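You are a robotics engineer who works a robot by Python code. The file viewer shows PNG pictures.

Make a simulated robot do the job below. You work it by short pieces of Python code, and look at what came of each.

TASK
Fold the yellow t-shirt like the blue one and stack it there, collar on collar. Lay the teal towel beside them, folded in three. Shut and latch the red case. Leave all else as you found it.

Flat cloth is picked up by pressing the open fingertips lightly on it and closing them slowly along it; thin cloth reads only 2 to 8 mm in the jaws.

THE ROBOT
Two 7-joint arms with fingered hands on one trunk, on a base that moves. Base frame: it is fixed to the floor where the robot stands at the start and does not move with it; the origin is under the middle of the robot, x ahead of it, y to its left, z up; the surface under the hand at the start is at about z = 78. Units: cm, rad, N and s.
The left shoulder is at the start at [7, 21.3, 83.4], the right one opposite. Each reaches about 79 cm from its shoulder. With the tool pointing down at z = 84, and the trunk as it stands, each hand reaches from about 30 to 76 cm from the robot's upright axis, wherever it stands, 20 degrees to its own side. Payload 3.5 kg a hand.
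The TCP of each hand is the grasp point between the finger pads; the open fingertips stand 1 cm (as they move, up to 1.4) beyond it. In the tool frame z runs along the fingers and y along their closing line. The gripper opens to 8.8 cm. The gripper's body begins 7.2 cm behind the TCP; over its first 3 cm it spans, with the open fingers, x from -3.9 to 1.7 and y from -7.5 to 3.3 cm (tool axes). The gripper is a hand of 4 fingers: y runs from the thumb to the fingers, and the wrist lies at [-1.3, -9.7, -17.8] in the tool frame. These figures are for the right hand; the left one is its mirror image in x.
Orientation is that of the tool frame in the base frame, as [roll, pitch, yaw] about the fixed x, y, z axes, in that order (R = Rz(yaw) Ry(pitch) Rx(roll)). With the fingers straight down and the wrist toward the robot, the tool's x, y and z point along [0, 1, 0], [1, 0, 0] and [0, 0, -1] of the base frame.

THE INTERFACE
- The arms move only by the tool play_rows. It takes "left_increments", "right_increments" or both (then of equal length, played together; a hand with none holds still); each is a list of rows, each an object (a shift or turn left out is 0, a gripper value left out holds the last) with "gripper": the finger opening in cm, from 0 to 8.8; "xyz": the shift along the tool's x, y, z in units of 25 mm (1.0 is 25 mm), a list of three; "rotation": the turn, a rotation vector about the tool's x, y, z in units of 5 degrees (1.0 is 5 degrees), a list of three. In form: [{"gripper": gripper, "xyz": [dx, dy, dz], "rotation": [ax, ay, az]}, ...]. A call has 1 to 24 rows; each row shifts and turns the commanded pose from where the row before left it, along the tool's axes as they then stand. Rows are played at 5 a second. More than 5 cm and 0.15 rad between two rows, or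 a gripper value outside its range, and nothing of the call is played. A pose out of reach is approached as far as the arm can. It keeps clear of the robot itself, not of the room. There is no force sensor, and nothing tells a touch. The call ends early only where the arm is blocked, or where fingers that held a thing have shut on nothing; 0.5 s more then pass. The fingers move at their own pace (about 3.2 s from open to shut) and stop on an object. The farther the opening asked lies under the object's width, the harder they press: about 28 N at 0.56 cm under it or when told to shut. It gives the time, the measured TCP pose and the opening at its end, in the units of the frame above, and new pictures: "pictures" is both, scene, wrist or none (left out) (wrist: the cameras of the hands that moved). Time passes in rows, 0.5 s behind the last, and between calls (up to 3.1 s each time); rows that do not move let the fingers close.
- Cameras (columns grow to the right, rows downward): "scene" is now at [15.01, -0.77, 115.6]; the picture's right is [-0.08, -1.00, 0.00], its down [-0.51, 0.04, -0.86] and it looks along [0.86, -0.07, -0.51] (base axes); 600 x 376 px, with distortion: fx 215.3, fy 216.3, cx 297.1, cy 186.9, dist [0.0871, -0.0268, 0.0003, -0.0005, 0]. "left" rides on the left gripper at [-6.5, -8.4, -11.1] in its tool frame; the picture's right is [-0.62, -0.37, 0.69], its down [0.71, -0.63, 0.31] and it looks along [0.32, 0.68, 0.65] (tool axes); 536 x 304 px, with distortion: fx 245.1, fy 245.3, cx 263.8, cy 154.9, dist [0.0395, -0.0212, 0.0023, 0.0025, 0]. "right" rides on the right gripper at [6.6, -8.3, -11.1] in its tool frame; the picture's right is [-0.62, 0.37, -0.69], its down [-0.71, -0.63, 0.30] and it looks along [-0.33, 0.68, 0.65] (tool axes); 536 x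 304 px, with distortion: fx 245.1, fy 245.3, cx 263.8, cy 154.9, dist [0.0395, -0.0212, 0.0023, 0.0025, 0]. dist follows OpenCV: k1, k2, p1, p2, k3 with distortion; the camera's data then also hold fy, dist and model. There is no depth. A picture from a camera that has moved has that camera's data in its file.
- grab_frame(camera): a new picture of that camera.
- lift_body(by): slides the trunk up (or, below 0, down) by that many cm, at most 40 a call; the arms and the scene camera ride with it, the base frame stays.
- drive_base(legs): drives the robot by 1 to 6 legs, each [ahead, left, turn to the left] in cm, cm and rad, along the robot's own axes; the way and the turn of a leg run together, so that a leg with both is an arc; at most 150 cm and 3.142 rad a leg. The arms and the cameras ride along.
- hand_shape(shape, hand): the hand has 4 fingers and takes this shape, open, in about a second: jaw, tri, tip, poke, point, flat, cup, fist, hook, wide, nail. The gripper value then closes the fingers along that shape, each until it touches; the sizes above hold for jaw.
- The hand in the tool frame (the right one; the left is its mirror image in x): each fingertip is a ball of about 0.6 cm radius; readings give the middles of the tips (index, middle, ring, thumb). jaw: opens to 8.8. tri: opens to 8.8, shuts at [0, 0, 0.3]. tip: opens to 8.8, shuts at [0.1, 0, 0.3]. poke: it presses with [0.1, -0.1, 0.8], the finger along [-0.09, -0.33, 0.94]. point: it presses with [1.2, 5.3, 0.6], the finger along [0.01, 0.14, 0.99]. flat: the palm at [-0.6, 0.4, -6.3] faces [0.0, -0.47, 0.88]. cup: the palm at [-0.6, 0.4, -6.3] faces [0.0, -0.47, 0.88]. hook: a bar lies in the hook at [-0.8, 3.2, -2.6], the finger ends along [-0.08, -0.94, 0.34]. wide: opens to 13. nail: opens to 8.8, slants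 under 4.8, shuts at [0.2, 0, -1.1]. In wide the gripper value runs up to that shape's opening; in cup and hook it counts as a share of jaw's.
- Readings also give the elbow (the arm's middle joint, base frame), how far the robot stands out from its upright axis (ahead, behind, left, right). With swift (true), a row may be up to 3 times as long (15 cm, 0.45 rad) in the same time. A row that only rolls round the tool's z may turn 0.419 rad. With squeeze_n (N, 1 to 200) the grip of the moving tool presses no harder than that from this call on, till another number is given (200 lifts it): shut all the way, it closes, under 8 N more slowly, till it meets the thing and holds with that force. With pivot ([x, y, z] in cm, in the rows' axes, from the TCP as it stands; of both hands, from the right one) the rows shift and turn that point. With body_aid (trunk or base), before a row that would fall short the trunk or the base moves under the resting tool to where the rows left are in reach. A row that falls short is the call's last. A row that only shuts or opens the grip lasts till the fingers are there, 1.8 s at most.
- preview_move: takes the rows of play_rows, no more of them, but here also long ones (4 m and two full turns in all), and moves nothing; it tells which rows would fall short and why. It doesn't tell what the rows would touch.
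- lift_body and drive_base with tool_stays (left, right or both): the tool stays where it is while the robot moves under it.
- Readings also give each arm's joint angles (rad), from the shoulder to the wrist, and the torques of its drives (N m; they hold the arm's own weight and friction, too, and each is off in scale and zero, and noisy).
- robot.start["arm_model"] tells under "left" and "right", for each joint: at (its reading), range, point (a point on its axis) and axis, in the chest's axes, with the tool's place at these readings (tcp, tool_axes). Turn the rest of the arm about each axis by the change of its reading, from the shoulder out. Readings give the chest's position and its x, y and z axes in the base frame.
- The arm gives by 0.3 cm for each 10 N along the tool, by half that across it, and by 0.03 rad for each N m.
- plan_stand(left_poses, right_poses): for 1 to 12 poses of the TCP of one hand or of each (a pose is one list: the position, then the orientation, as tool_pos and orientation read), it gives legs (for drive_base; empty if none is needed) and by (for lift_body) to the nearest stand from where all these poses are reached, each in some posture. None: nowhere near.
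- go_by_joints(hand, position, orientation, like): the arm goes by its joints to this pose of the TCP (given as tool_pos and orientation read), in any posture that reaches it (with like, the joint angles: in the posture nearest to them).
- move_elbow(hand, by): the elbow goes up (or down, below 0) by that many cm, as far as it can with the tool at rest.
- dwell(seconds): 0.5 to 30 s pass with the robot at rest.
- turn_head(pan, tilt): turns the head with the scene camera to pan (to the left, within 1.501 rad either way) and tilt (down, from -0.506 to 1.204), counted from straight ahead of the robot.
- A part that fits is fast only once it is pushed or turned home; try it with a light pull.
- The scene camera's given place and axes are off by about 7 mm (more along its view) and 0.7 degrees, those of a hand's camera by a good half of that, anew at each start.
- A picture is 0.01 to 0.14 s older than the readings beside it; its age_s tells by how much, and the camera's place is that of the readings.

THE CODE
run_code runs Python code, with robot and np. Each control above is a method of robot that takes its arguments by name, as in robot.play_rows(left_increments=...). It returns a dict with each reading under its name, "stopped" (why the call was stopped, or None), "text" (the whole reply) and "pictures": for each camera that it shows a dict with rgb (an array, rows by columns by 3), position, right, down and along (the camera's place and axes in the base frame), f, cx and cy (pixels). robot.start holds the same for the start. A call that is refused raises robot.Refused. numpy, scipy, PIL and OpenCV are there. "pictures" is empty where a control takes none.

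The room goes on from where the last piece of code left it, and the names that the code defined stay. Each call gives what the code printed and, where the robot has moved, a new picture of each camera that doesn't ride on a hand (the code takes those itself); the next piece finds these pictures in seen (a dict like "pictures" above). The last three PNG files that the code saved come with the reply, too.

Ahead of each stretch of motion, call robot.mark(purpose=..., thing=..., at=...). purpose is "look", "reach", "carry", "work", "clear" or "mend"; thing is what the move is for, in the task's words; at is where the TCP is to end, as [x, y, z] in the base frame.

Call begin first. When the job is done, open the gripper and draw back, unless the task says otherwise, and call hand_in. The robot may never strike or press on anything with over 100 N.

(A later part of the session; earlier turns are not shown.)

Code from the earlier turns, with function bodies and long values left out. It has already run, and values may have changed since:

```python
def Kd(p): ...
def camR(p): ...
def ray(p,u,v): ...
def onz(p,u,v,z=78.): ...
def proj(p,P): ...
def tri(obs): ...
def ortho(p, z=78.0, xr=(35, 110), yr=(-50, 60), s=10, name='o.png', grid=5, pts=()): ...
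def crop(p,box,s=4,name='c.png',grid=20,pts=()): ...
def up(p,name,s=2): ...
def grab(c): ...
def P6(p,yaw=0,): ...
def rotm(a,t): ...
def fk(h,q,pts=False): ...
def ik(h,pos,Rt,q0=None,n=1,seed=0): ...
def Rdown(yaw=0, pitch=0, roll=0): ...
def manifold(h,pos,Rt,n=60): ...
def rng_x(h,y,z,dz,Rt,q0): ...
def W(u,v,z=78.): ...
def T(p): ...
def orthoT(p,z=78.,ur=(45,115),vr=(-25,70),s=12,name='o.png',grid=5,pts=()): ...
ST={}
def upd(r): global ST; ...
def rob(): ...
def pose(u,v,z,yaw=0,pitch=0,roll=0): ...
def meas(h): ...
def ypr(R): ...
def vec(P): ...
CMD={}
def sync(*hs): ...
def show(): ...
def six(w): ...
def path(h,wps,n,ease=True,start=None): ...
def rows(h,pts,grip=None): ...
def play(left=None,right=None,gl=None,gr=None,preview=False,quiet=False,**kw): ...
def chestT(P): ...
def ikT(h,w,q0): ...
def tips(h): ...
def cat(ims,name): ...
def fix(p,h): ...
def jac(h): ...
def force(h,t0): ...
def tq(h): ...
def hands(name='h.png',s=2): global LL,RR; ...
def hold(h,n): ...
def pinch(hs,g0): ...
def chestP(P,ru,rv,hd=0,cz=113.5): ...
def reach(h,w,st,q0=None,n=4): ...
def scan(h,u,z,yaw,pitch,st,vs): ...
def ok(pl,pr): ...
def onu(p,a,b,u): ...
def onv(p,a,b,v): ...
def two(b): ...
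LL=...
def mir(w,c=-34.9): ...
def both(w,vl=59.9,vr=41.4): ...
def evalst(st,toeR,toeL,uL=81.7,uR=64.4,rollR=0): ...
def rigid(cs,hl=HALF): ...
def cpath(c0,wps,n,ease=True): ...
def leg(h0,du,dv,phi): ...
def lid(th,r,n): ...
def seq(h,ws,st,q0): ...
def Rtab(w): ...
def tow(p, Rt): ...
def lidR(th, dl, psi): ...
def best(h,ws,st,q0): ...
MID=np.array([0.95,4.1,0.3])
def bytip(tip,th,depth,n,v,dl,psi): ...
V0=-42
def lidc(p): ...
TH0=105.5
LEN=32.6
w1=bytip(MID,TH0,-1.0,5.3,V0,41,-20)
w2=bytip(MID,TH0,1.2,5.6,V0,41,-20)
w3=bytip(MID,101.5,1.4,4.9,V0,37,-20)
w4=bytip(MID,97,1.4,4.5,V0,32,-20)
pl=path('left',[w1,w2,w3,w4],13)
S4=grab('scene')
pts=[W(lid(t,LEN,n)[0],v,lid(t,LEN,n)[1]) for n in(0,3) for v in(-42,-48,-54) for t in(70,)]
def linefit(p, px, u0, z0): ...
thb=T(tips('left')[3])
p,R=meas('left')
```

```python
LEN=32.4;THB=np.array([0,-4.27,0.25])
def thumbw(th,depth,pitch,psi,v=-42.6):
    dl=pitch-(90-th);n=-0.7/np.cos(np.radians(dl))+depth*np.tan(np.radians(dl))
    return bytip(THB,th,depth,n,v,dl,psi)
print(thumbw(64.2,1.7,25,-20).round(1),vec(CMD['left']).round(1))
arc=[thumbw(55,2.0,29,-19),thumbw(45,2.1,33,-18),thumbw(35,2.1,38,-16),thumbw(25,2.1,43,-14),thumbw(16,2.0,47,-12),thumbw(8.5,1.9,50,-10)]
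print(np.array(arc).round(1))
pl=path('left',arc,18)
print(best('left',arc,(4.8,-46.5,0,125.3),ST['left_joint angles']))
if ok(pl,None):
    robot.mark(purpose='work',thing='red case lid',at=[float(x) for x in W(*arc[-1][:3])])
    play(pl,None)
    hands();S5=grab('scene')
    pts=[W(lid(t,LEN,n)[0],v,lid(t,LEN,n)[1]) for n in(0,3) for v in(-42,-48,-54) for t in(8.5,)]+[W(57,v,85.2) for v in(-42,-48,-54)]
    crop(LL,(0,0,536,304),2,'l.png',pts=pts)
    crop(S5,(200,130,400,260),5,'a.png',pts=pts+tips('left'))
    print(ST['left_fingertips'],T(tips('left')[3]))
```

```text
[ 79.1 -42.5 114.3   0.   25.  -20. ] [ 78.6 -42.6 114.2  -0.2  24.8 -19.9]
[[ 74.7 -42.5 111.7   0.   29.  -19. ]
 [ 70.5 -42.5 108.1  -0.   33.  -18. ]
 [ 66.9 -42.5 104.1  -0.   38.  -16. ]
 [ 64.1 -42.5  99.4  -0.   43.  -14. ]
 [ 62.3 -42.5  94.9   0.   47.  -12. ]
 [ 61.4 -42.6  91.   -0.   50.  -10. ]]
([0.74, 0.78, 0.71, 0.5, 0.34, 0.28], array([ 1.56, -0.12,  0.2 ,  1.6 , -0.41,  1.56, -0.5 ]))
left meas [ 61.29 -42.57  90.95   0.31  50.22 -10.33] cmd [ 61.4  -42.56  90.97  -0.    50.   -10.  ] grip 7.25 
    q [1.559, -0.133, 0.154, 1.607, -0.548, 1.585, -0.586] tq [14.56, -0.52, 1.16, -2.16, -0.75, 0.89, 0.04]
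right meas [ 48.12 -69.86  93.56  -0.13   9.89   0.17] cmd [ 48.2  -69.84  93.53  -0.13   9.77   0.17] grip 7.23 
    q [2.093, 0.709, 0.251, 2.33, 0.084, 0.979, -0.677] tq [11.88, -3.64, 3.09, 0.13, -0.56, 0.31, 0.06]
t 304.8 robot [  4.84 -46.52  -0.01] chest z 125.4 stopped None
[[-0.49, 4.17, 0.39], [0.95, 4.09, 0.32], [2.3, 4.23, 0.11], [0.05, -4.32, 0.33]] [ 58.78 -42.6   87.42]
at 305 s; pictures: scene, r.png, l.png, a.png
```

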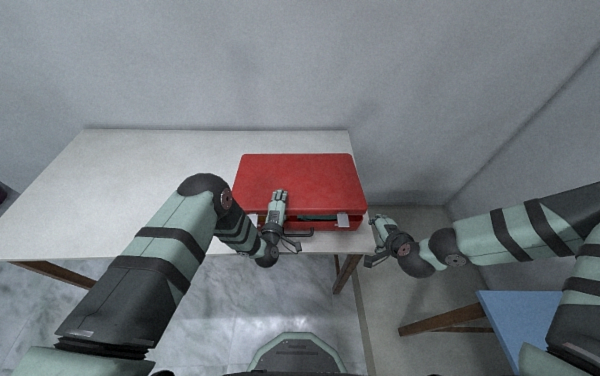

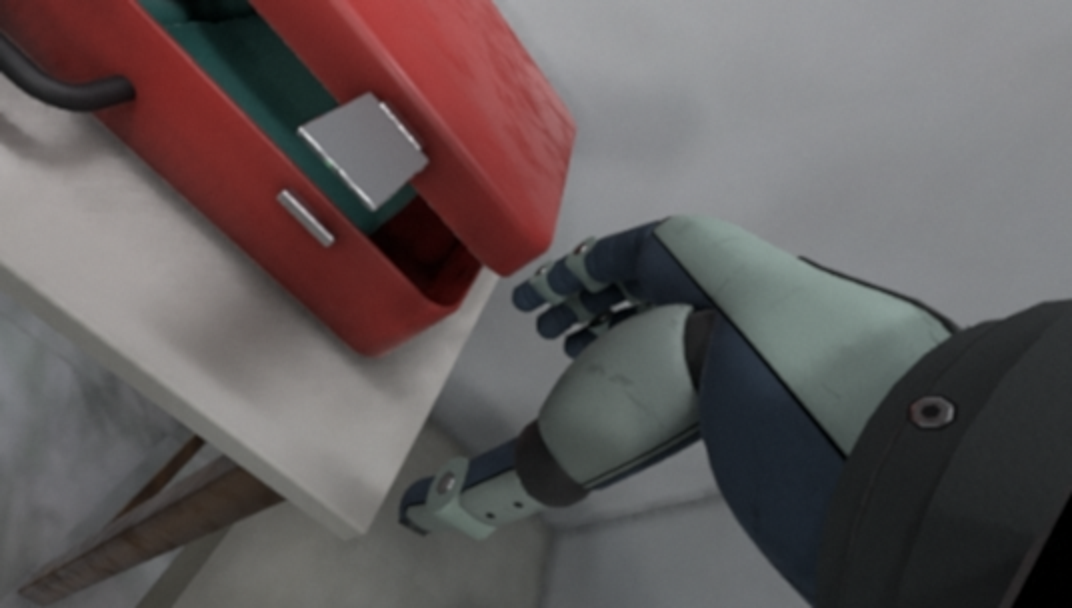

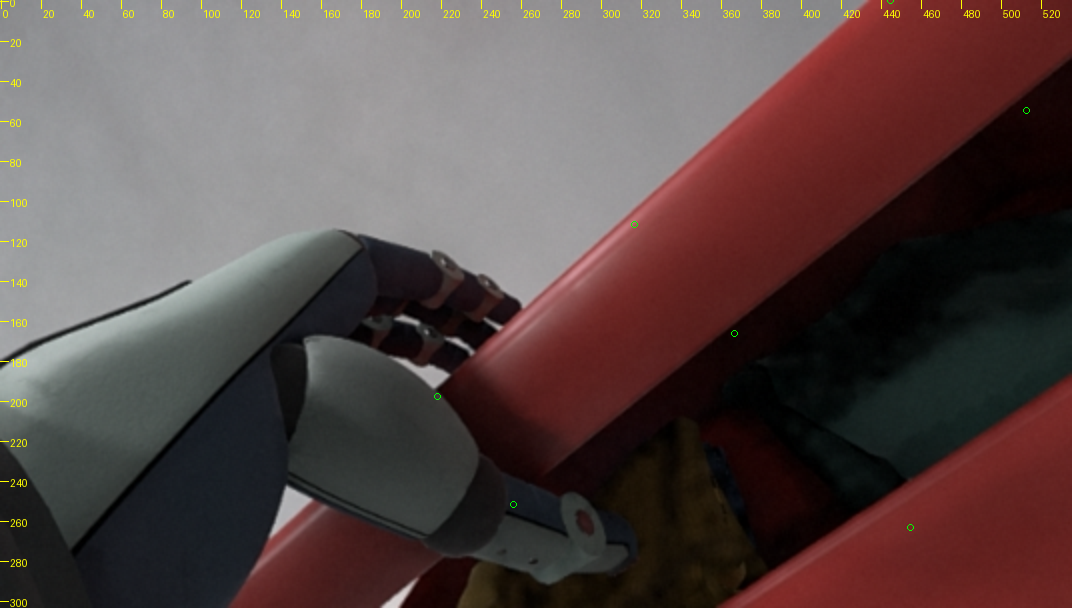

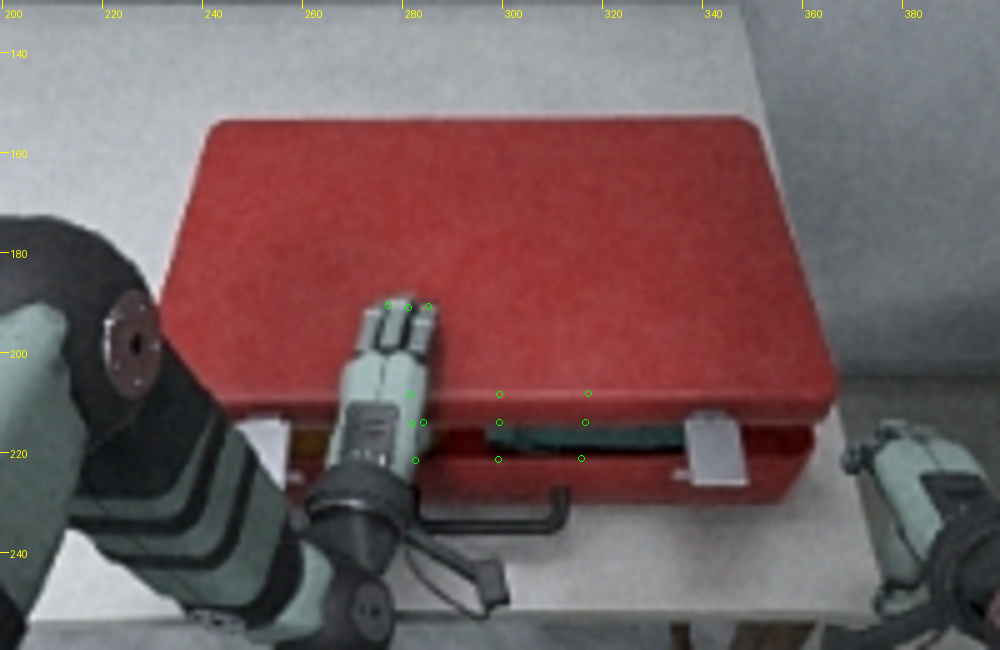

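```python
print(T(LL['position']))
for u in(57,57.5):
    print('base rim',[T(onu(LL,a,b,u)).round(2) for a,b in[(365,302),(450,241),(530,191)]])
    print('lid rim',[T(onu(LL,a,b,u)).round(2) for a,b in[(275,234),(366,160),(530,31)]])
    print('lid top',[T(onu(LL,a,b,u+.6)).round(2) for a,b in[(260,154),(316,105),(430,2)]])
crop(RR,(130,30,230,130),10,'a.png',grid=10)
crop(S5,(325,200,365,235),20,'b.png',grid=5)
```

```text
[ 46.92 -47.34  92.04]
base rim [array([ 67.09, -26.89,  85.73]), array([ 68.19, -30.69,  85.94]), array([ 69.02, -33.59,  85.91])]
lid rim [array([ 66.78, -25.82,  89.95]), array([ 68.11, -30.43,  90.05]), array([ 69.92, -36.71,  90.11])]
lid top [array([ 67.81, -27.22,  92.99]), array([ 68.69, -30.29,  92.97]), array([ 70.19, -35.48,  93.05])]
base rim [array([ 67.53, -26.61,  85.41]), array([ 68.68, -30.6 ,  85.64]), array([ 69.56, -33.65,  85.6 ])]
lid rim [array([ 67.2 , -25.49,  89.85]), array([ 68.6 , -30.33,  89.95]), array([ 70.5 , -36.92,  90.01])]
lid top [array([ 68.26, -26.97,  93.03]), array([ 69.19, -30.19,  93.02]), array([ 70.75, -35.63,  93.1 ])]
at 305 s; pictures: a.png, b.png
```

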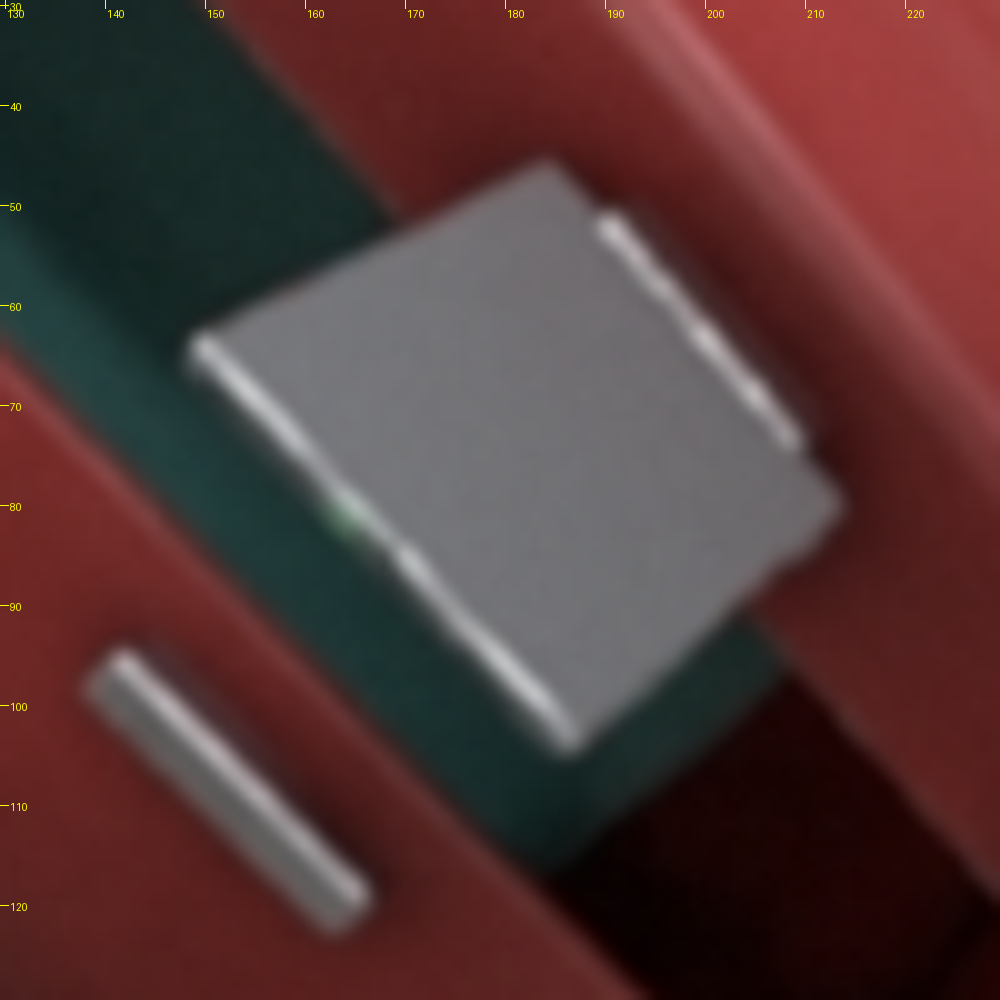

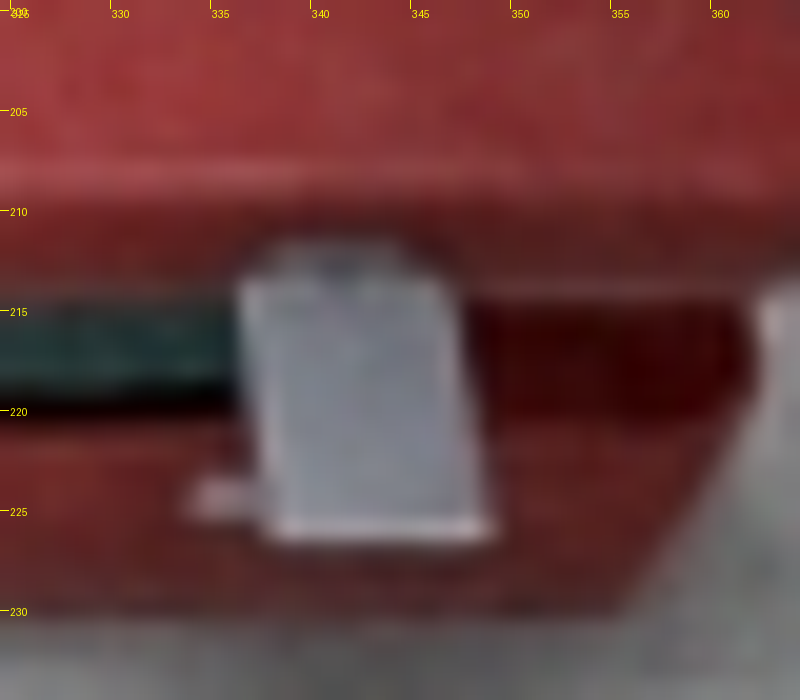

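```python
fl={'rootL':((184,45.5),(336.6,213.4)),'rootR':((214,80),(347,213.4)),'tipL':((149,63),(337.8,226.3)),'tipR':((186.5,105),(349.2,226.3))}
for k,(a,b) in fl.items():
    X,e=tri([(RR,*a),(S5,*b)]);print(k,T(X).round(2),e)
def bywidth(p,a,b,wd):
    o=T(p['position']);da=T(np.array(p['position'])+ray(p,*a))-o;db=T(np.array(p['position'])+ray(p,*b))-o
    s=np.linalg.lstsq(np.stack([da,-db],1),np.array([0,wd,0]),rcond=None)[0]
    return (o+s[0]*da).round(2),(o+s[1]*db).round(2)
print('root',bywidth(RR,fl['rootL'][0],fl['rootR'][0],3.6));print('tip',bywidth(RR,fl['tipL'][0],fl['tipR'][0],3.6))
print('catch',onu(RR,141.5,95,56.4),onu(RR,166,119,56.4), 'pin',onu(RR,190,51.5,56.8),onu(RR,209,74,56.8))
print('bottom edge',T(onz(RR,120,123,78.25)),T(onz(RR,172,170,78.25)))
print('rim',onu(RR,140,73,57.3),onu(RR,190,126,57.3))
```

```text
rootL [ 55.84 -60.29  92.3 ] [array([1. , 0.3]), array([-0.2,  0.1])]
rootR [ 55.72 -63.64  92.44] [array([1.4, 0.6]), array([-0.3,  0.2])]
tipL [ 51.31 -60.24  92.13] [array([-1.7, -0.3]), array([ 0.2, -0.2])]
tipR [ 51.09 -63.68  92.34] [array([0.7, 0.2]), array([-0.1,  0.1])]
root (array([ 57.48, -59.89,  91.24]), array([ 57.51, -63.49,  91.28]))
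tip (array([ 52.47, -60.02,  91.27]), array([ 52.42, -63.62,  91.21]))
catch [ 56.4  -60.21  84.72] [ 56.4  -63.25  84.78] pin [ 56.8  -60.65  91.72] [ 56.8  -62.89  91.72]
bottom edge [ 57.44 -60.29  78.25] [ 57.55 -68.03  78.25]
rim [ 57.3  -58.71  85.7 ] [ 57.3  -65.27  85.61]
at 305 s; pictures: none, as the robot has not moved
```

```python
def attip(tip,u,v,z,yaw,pitch,roll=0):
    R=Rtab((0,0,0,yaw,pitch,roll));return six(tuple(np.array([u,v,z])-R@np.array(tip))+(yaw,pitch,roll))
THB=np.array([0,-4.3,0.3])
a=[attip(THB,57.7,-42.6,86.85,0,50,-10),attip(THB,56.5,-42.6,86.6,0,50,-10),attip(THB,55.3,-42.6,86.5,0,49,-10)]
pl1=path('left',a,7,ease=False)
HOV=(67,-47,91.2,-22,6,0)
pl2=path('left',[attip(THB,54.8,-42.7,89.2,-3,42,-8),attip(THB,57.5,-43.6,91.6,-12,24,-4),HOV],14,start=pl1[-1])
pl=pl1+pl2
for w in pl[5:]:
    p,R=pose(*w);print([T(p+R@np.array(t))[[0,2]].round(1).tolist() for t in ST['left_fingertips'][1:]])
RP=(51.8,-61.8,90.5,0,45,0)
pr=hold('right',7)+path('right',[RP],14)
print(ok(pl,pr))
st=(4.8,-46.5,0,125.3)
print(best('right',[RP,(52.6,-61.8,87,0,47,0),(53.2,-61.8,84.5,0,50,0),(56,-61.8,83.5,0,52,0)],st,np.array([1.6,0,0,1.7,0,1.5,0])))
print(ok(None,pr[9::4]+[RP,(52.6,-61.8,87,0,47,0),(53.2,-61.8,84.5,0,50,0),(56,-61.8,83.5,0,52,0)]))
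```

```text
[[61.4, 92.8], [61.6, 92.9], [55.9, 86.5]]
[[60.9, 92.7], [61.1, 92.8], [55.3, 86.5]]
[[61.0, 93.3], [61.1, 93.4], [55.2, 87.3]]
[[61.0, 94.1], [61.2, 94.2], [55.0, 88.3]]
[[61.2, 94.7], [61.3, 94.8], [54.8, 89.1]]
[[61.5, 94.9], [61.7, 95.0], [54.8, 89.7]]
[[62.2, 95.1], [62.4, 95.2], [55.2, 90.3]]
[[63.2, 95.2], [63.5, 95.3], [55.9, 90.9]]
[[64.3, 95.1], [64.7, 95.2], [56.8, 91.3]]
[[65.4, 94.9], [65.8, 95.0], [57.7, 91.6]]
[[66.5, 94.4], [67.0, 94.6], [58.6, 91.7]]
[[67.7, 93.8], [68.1, 94.0], [59.6, 91.6]]
[[68.7, 93.1], [69.3, 93.3], [60.7, 91.3]]
[[69.7, 92.4], [70.3, 92.6], [61.6, 91.0]]
[[70.5, 91.8], [71.1, 92.0], [62.4, 90.7]]
[[71.2, 91.3], [71.8, 91.5], [63.1, 90.4]]
True
([0.16, 0.17, 0.15, 0.22], array([ 1.34, -0.03,  0.12,  1.57, -0.01,  1.78, -0.13]))
True
at 305 s; pictures: scene
```

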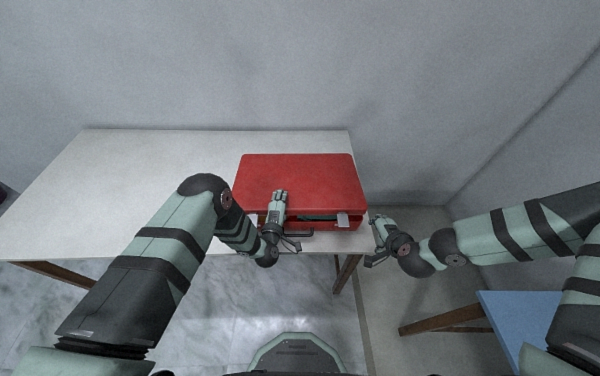

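```python
HOV=(67,-47,91.2,-22,0,0)
pl2=path('left',[attip(THB,54.8,-42.7,89.2,-3,42,-8),attip(THB,57.5,-43.6,91.6,-12,22,-4),HOV],15,start=pl1[-1])
pl=pl1+pl2;pr=hold('right',7)+path('right',[RP],15)
if ok(pl,pr):
    robot.mark(purpose='work',thing='red case lid',at=[float(x) for x in W(*HOV[:3])])
    upd(robot.hand_shape(shape='poke',hand='right'))
    print(ST['right_fingertips'],ST['right_grip_width'])
    play(pl,pr)
    hands();S6=grab('scene')
    crop(S6,(200,130,400,260),5,'a.png',pts=tips('left')+tips('right'))
    print(ST['left_fingertips'],ST['right_fingertips'])
```

```text
[[0.17, 0.51, 0.43], [-0.66, -0.37, -3.7], [-2.11, -0.55, -4.31], [0.86, 0.25, -3.22]] 0.0
left meas [ 66.89 -47.02  91.21 -22.16   0.09   0.17] cmd [ 67.  -47.   91.2 -22.   -0.    0. ] grip 7.28 
    q [1.562, 0.138, 1.121, 1.15, 0.644, 0.241, -0.918] tq [16.33, 0.55, 4.65, -0.64, -0.83, 0.41, -0.06]
right meas [ 51.68 -61.79  90.48  -0.1   45.01   0.  ] cmd [ 51.8 -61.8  90.5  -0.   45.    0. ] grip 0.0 
    q [0.499, 0.679, 1.443, 1.93, -1.461, 0.552, -2.759] tq [8.48, 2.41, 2.92, 2.96, -0.42, -0.45, 0.13]
t 311.5 robot [  4.84 -46.52  -0.01] chest z 125.25 stopped None
[[-0.49, 4.17, 0.39], [0.95, 4.09, 0.32], [2.3, 4.23, 0.11], [0.0, -4.27, 0.35]] [[0.15, 0.08, 0.16], [-0.8, -0.27, -4.0], [-2.17, -0.65, -4.62], [0.56, -0.31, -3.5]]
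at 312 s; pictures: scene, l.png, r.png, a.png
```

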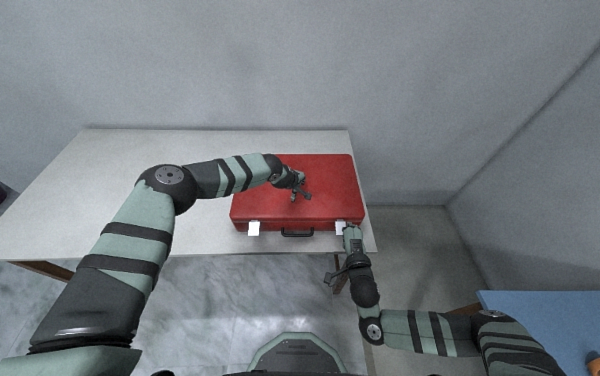

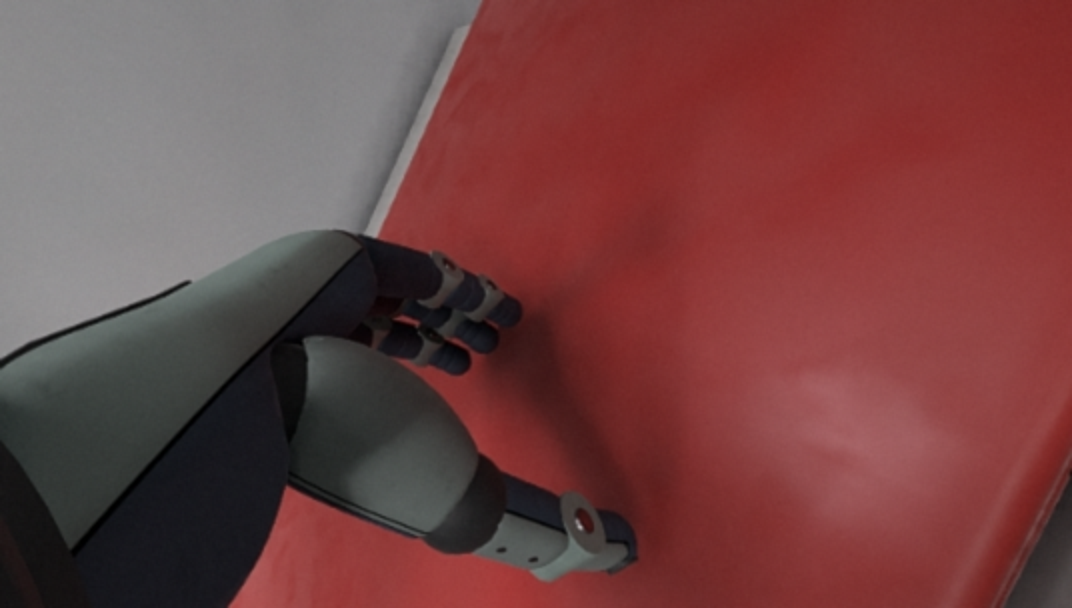

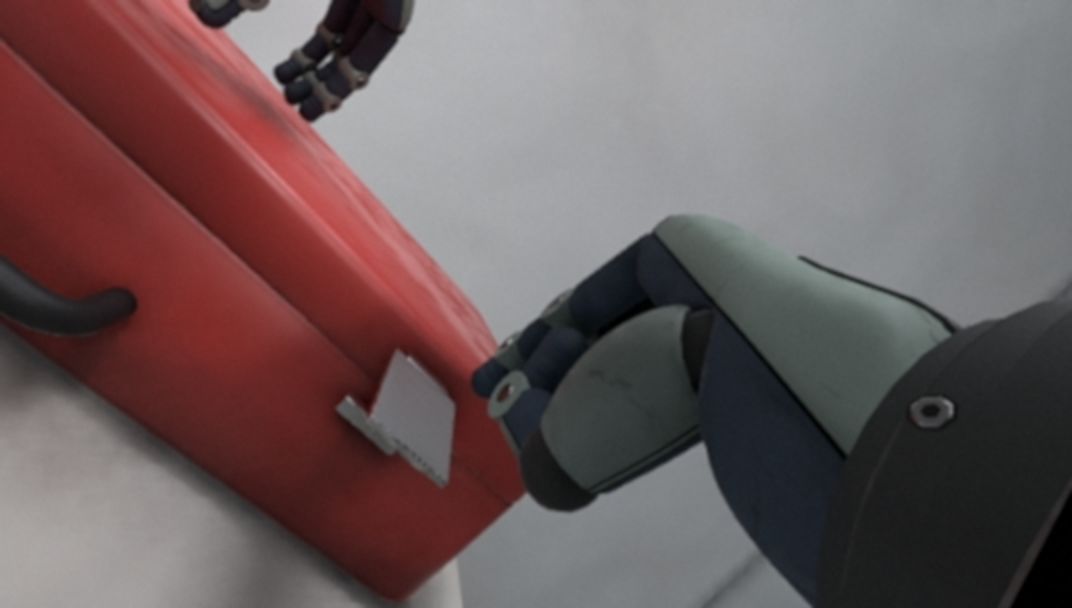

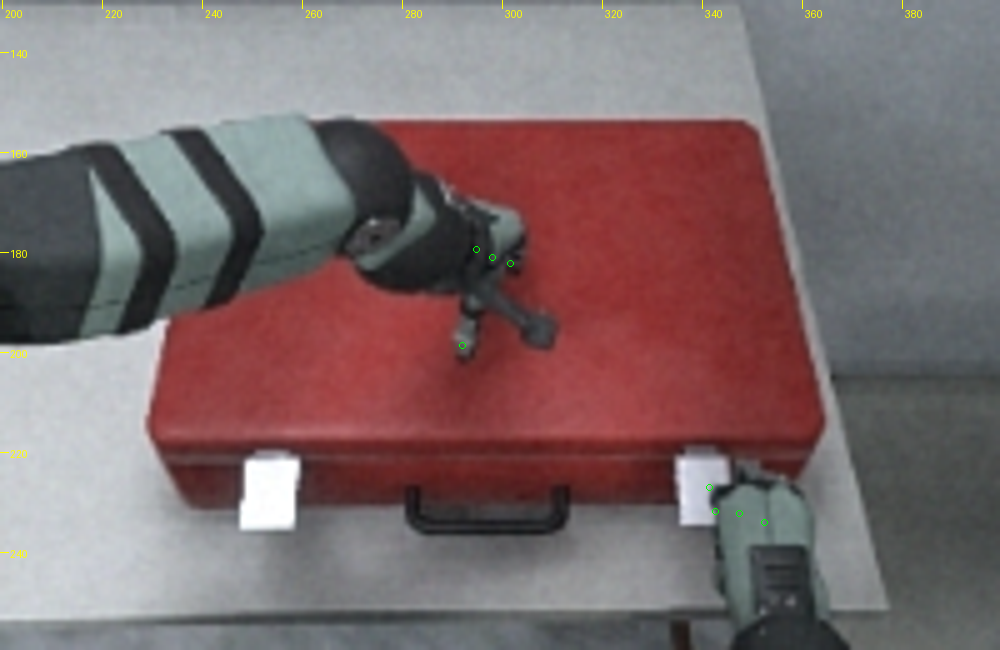

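```python
crop(RR,(155,160,275,260),8,'a.png',grid=10,pts=tips('right')[:1]+[W(56.6,-60.1,87.4),W(56.6,-63.5,87.4),W(52,-60.1,86.7),W(52,-63.5,86.7)])
crop(RR,(60,0,220,100),6,'b.png',grid=10,pts=tips('left'))
print(T(RR['position']),T(tips('right')[0]))
print('lid top in left cam', [T(onz(LL,a,b,88.7)).round(1) for a,b in[(241,0),(192,115),(535,205),(490,300)]])
```

```text
[ 37.34 -55.81  92.5 ] [ 51.85 -61.64  90.42]
lid top in left cam [array([ 90.2, -66.1,  88.7]), array([ 88.9, -49.3,  88.7]), array([ 57.3, -52.4,  88.7]), array([ 57.1, -48.5,  88.7])]
at 312 s; pictures: a.png, b.png
```

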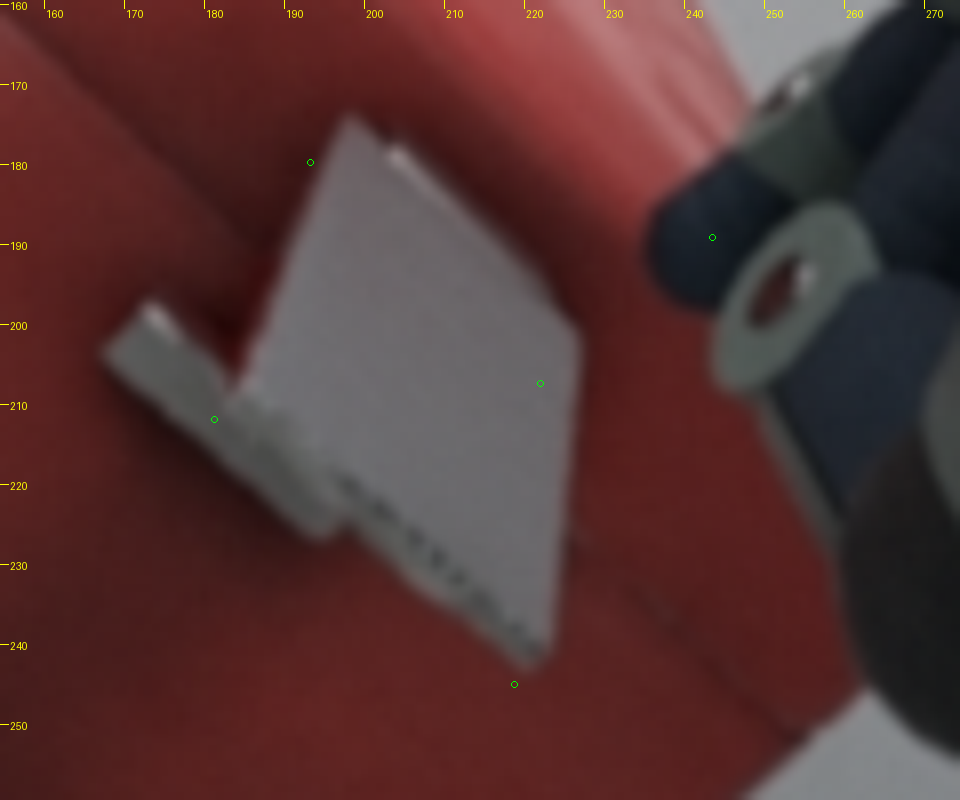

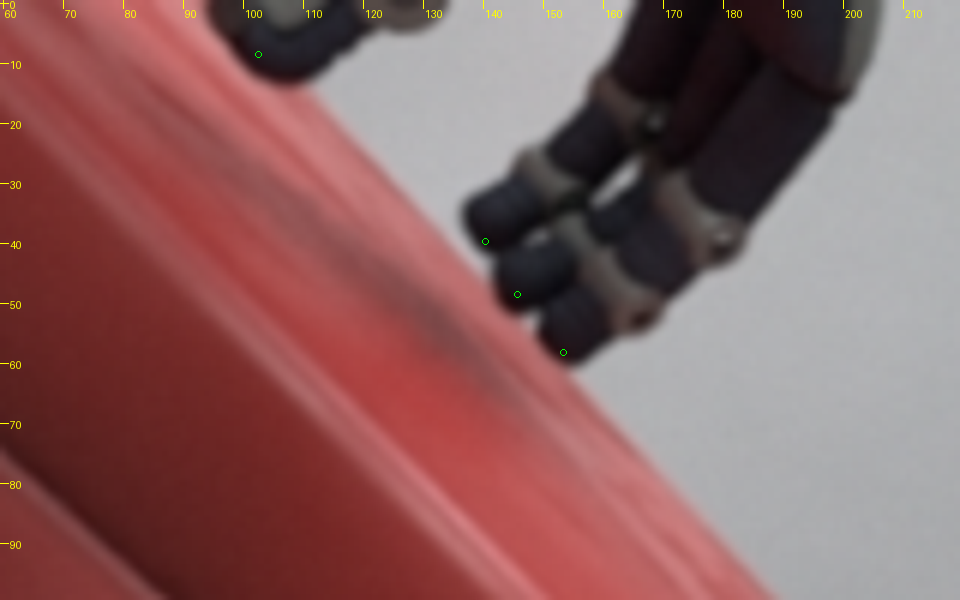

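```python
IDX=np.array([0.15,0.08,0.16]);PIN=np.array([56.6,87.8])
def flap(al,r=3.8,off=0.75,pin=PIN):
    a=np.radians(al);return pin+r*np.array([-np.cos(a),-np.sin(a)])+off*np.array([-np.sin(a),np.cos(a)])
def fw(al,pitch,v=-61.8,du=0,yaw=0,tip=IDX,pin=PIN,r=3.8):
    a=flap(al,r=r,pin=pin);return attip(tip,a[0]+du,v,a[1],yaw,pitch)
arc=[fw(10,46),fw(30,48),fw(50,50),fw(70,52),fw(90,53,du=0.2)]
pr=path('right',arc,16)
pl=path('left',[(67,-47,89.0,-22,0,0)],6);pl+=[pl[-1]]*10
t0={'left':np.array(ST['left_joint torques']),'right':np.array(ST['right_joint torques'])}
if ok(pl,pr):
    robot.mark(purpose='work',thing='right latch of the red case',at=[float(x) for x in W(*arc[-1][:3])])
    play(pl,pr)
    print('F',force('left',t0['left']).round(1),force('right',t0['right']).round(1))
    hands();S7=grab('scene')
    crop(S7,(200,130,400,260),5,'a.png',pts=tips('left')+tips('right'))
    print(ST['left_fingertips'],ST['right_fingertips'],T(tips('right')[0]))
```

```text
left meas [ 67.01 -47.1   90.12 -21.99   0.61  -0.  ] cmd [ 67. -47.  89. -22.  -0.   0.] grip 6.5 
    q [1.525, 0.117, 1.107, 1.089, 0.606, 0.227, -0.941] tq [7.22, -0.06, 0.09, 0.88, 0.79, -0.29, -0.2]
right meas [ 55.38 -61.98  84.29   0.09  53.09   0.19] cmd [ 55.87 -61.95  84.03  -0.    53.     0.  ] grip 0.0 
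    q [0.358, 0.517, 1.646, 1.424, -1.262, 0.26, -2.445] tq [10.94, 1.34, 3.82, 2.0, -0.5, -0.26, 0.01]
t 315.2 robot [  4.84 -46.52  -0.01] chest z 125.34 stopped None
F [-1.9  1.7 17.9] [-8.7 -1.9  2.6]
[[-0.47, 3.7, 0.38], [0.92, 3.77, 0.24], [2.3, 4.23, 0.11], [-0.05, -3.49, 0.27]] [[0.35, -0.54, 0.11], [-0.8, -0.27, -4.0], [-2.17, -0.65, -4.62], [0.58, -0.36, -3.42]] [ 55.14 -61.63  83.79]
at 315 s; pictures: scene, l.png, r.png, a.png
```

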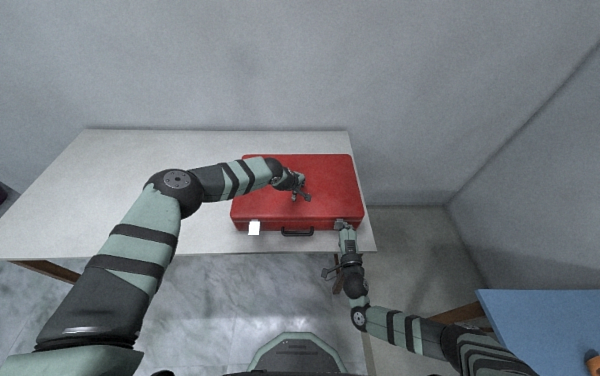

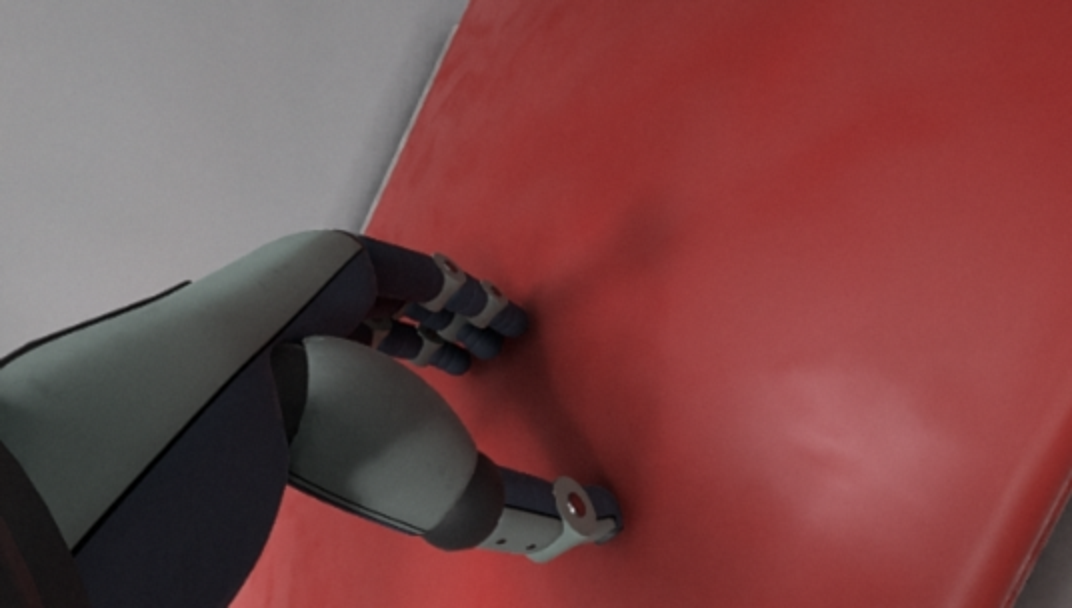

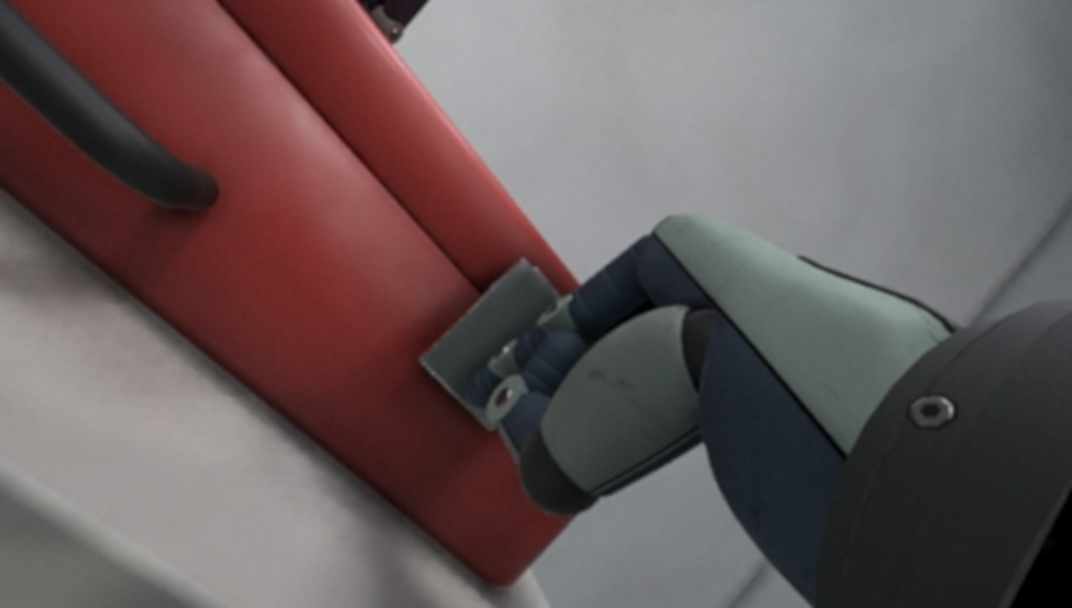

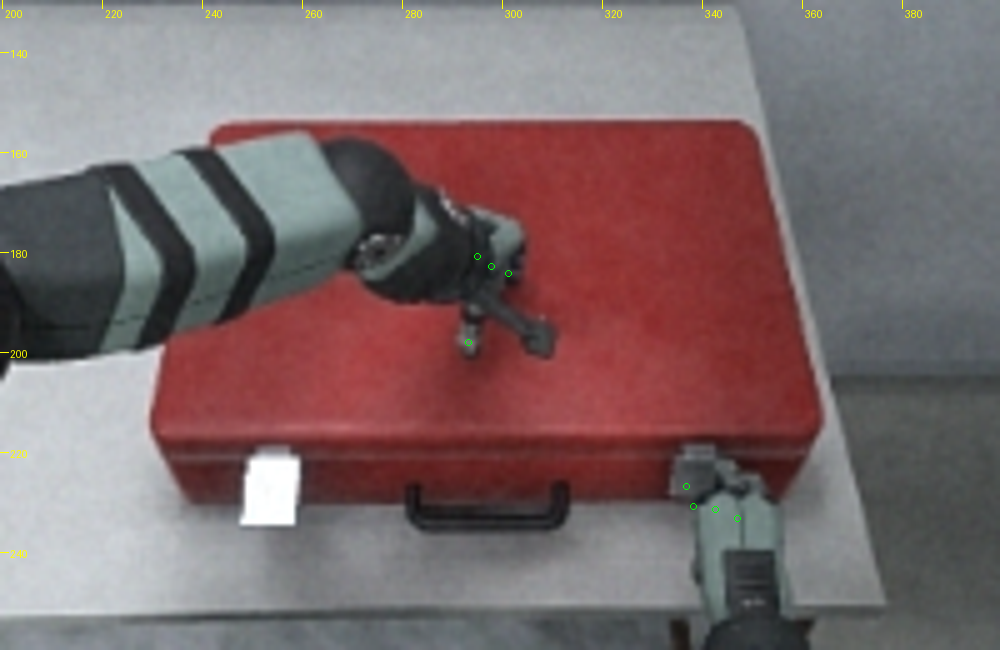

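```python
crop(RR,(195,115,305,225),9,'a.png',grid=10,pts=tips('right')[:1])
crop(S7,(325,208,365,238),22,'b.png',grid=5)
crop(S6,(325,208,365,238),22,'c.png',grid=5)
print(T(RR['position']),T(S7['position']),T(S6['position']))
```

```text
[ 40.83 -56.06  84.29] [ 17.69 -46.81 154.25] [ 18.38 -46.83 154.13]
at 315 s; pictures: a.png, b.png, c.png
```

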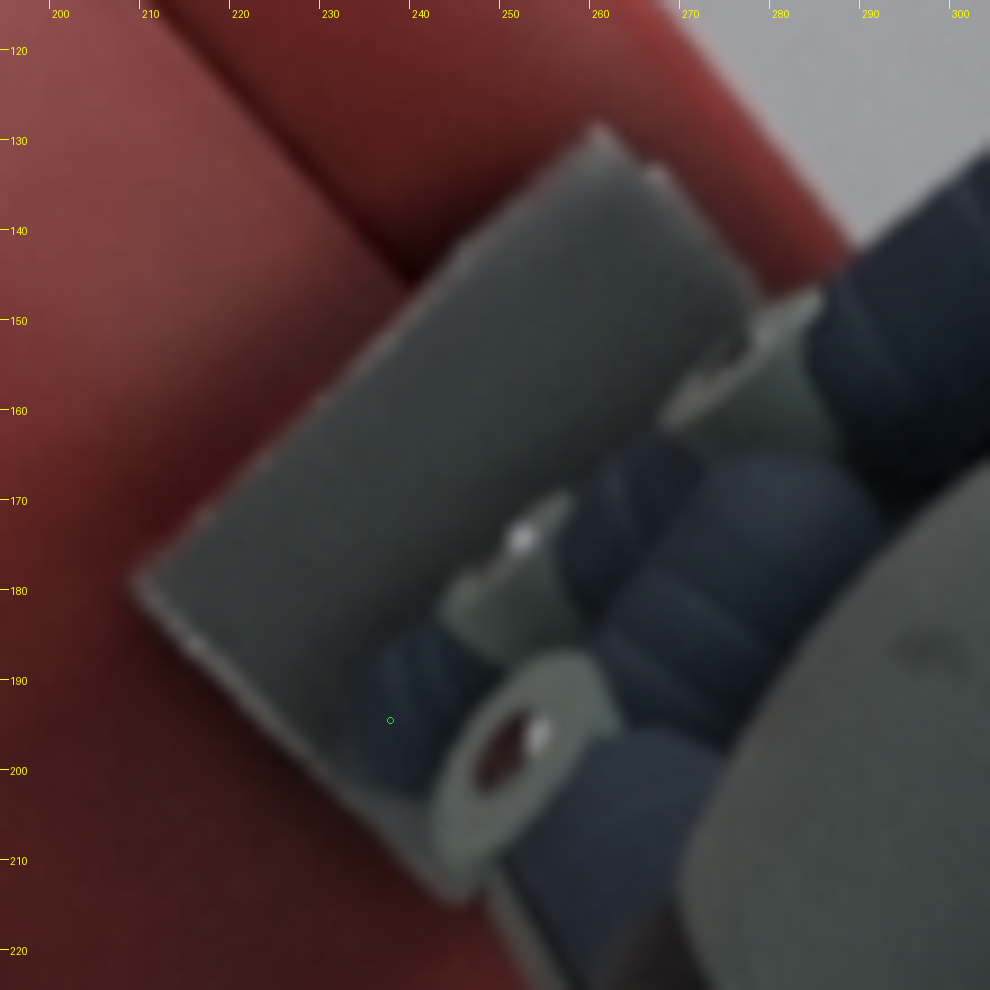

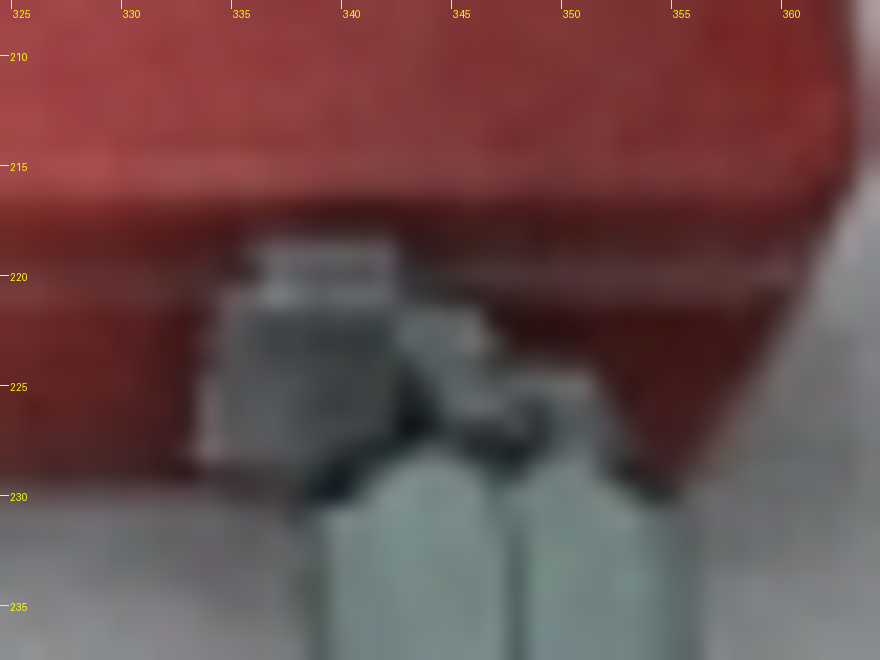

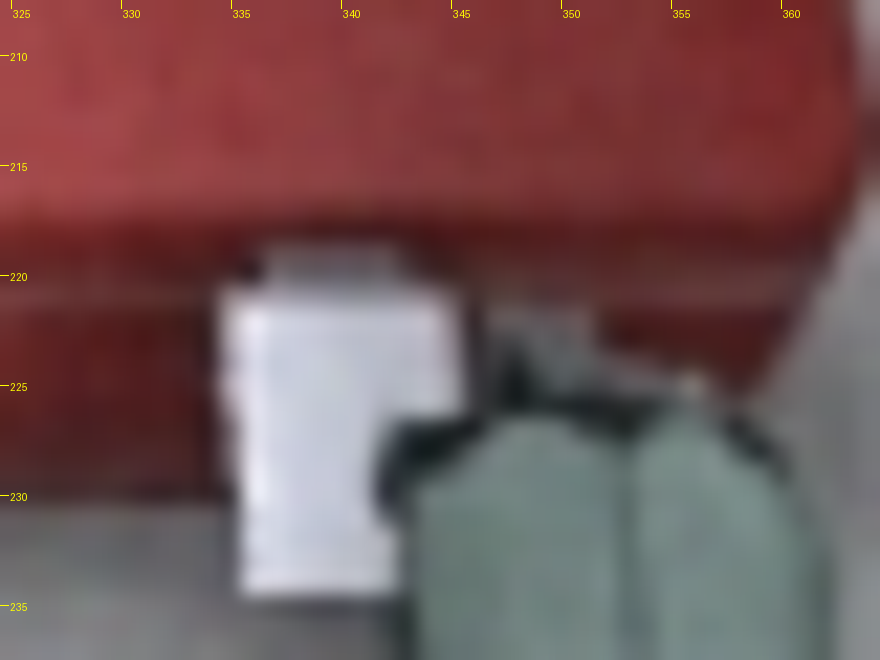

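```python
a,b=bywidth(RR,(209.5,179),(245,215),3.5);print('tip',a,b)
r_=onv(RR,261,129,a[1]);print('root',r_,np.linalg.norm(r_-a),np.degrees(np.arctan2(r_[2]-a[2],r_[0]-a[0])))
print('seam',onu(RR,215,117.5,57.3),onu(RR,239,145,57.3),'bottom',T(onz(RR,10,104,78.25)),T(onz(RR,230,280,78.25)))
X,e=tri([(RR,261,129),(S7,334.7,220.9)]);print(T(X),e)
X2,e=tri([(RR,209.5,179),(S7,333.4,228.6)]);print(T(X2),e)
d=T(X)-T(X2);print(np.degrees(np.arctan2(d[2],d[0])),np.linalg.norm(d))
```

```text
tip [ 56.2  -59.95  83.18] [ 56.2  -63.45  83.14]
root [ 56.46 -59.95  87.85] 4.677359347869335 86.86847421116431
seam [ 57.3  -57.46  86.16] [ 57.3  -59.92  86.13] bottom [ 58.94 -49.56  78.25] [ 59.81 -68.41  78.25]
[ 55.47 -60.04  87.66] [array([3.7, 3.6]), array([-0.9, -0.2])]
[ 54.81 -60.    83.3 ] [array([5. , 4.5]), array([-1.1, -0.2])]
81.38913030818384 4.416286015989851
at 315 s; pictures: none, as the robot has not moved
```

```python
w=attip(IDX,56.9,-61.9,84.15,0,59)
pr=path('right',[w],6)
if ok(None,pr):
    play(None,pr)
    print('F',force('left',t0['left']).round(1),force('right',t0['right']).round(1))
    RRa=RR;hands();S8=grab('scene')
    crop(RR,(195,115,305,225),9,'a.png',grid=10,pts=tips('right')[:1])
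    crop(S8,(325,208,365,238),22,'b.png',grid=5)
    print(ST['left_fingertips'],ST['right_fingertips'],T(tips('right')[0]))
```

```text
left meas [ 67.02 -47.15  90.05 -21.99   0.89   0.23] cmd [ 67. -47.  89. -22.  -0.   0.] grip 6.89 
    q [1.524, 0.115, 1.105, 1.087, 0.6, 0.232, -0.942] tq [8.42, -0.2, 0.44, 0.94, 1.15, -0.57, -0.14]
right meas [ 55.76 -61.99  84.28  -0.04  58.7    0.33] cmd [ 56.72 -62.05  84.16  -0.    59.    -0.  ] grip 0.0 
    q [0.349, 0.45, 1.644, 1.276, -1.319, 0.155, -2.381] tq [15.9, 1.1, 5.57, 1.6, -0.7, -0.3, 0.01]
t 316.9 robot [  4.83 -46.52  -0.01] chest z 125.34 stopped None
F [ 0.9  0.5 14.1] [-19.1  -2.7   1.7]
[[-0.48, 4.22, 0.37], [0.9, 4.15, 0.31], [2.3, 4.23, 0.11], [0.1, -4.06, 0.2]] [[0.25, -0.59, 0.09], [-0.8, -0.27, -4.0], [-2.17, -0.65, -4.62], [0.56, -0.32, -3.54]] [ 55.53 -61.74  83.73]
at 317 s; pictures: scene, r.png, a.png, b.png
```

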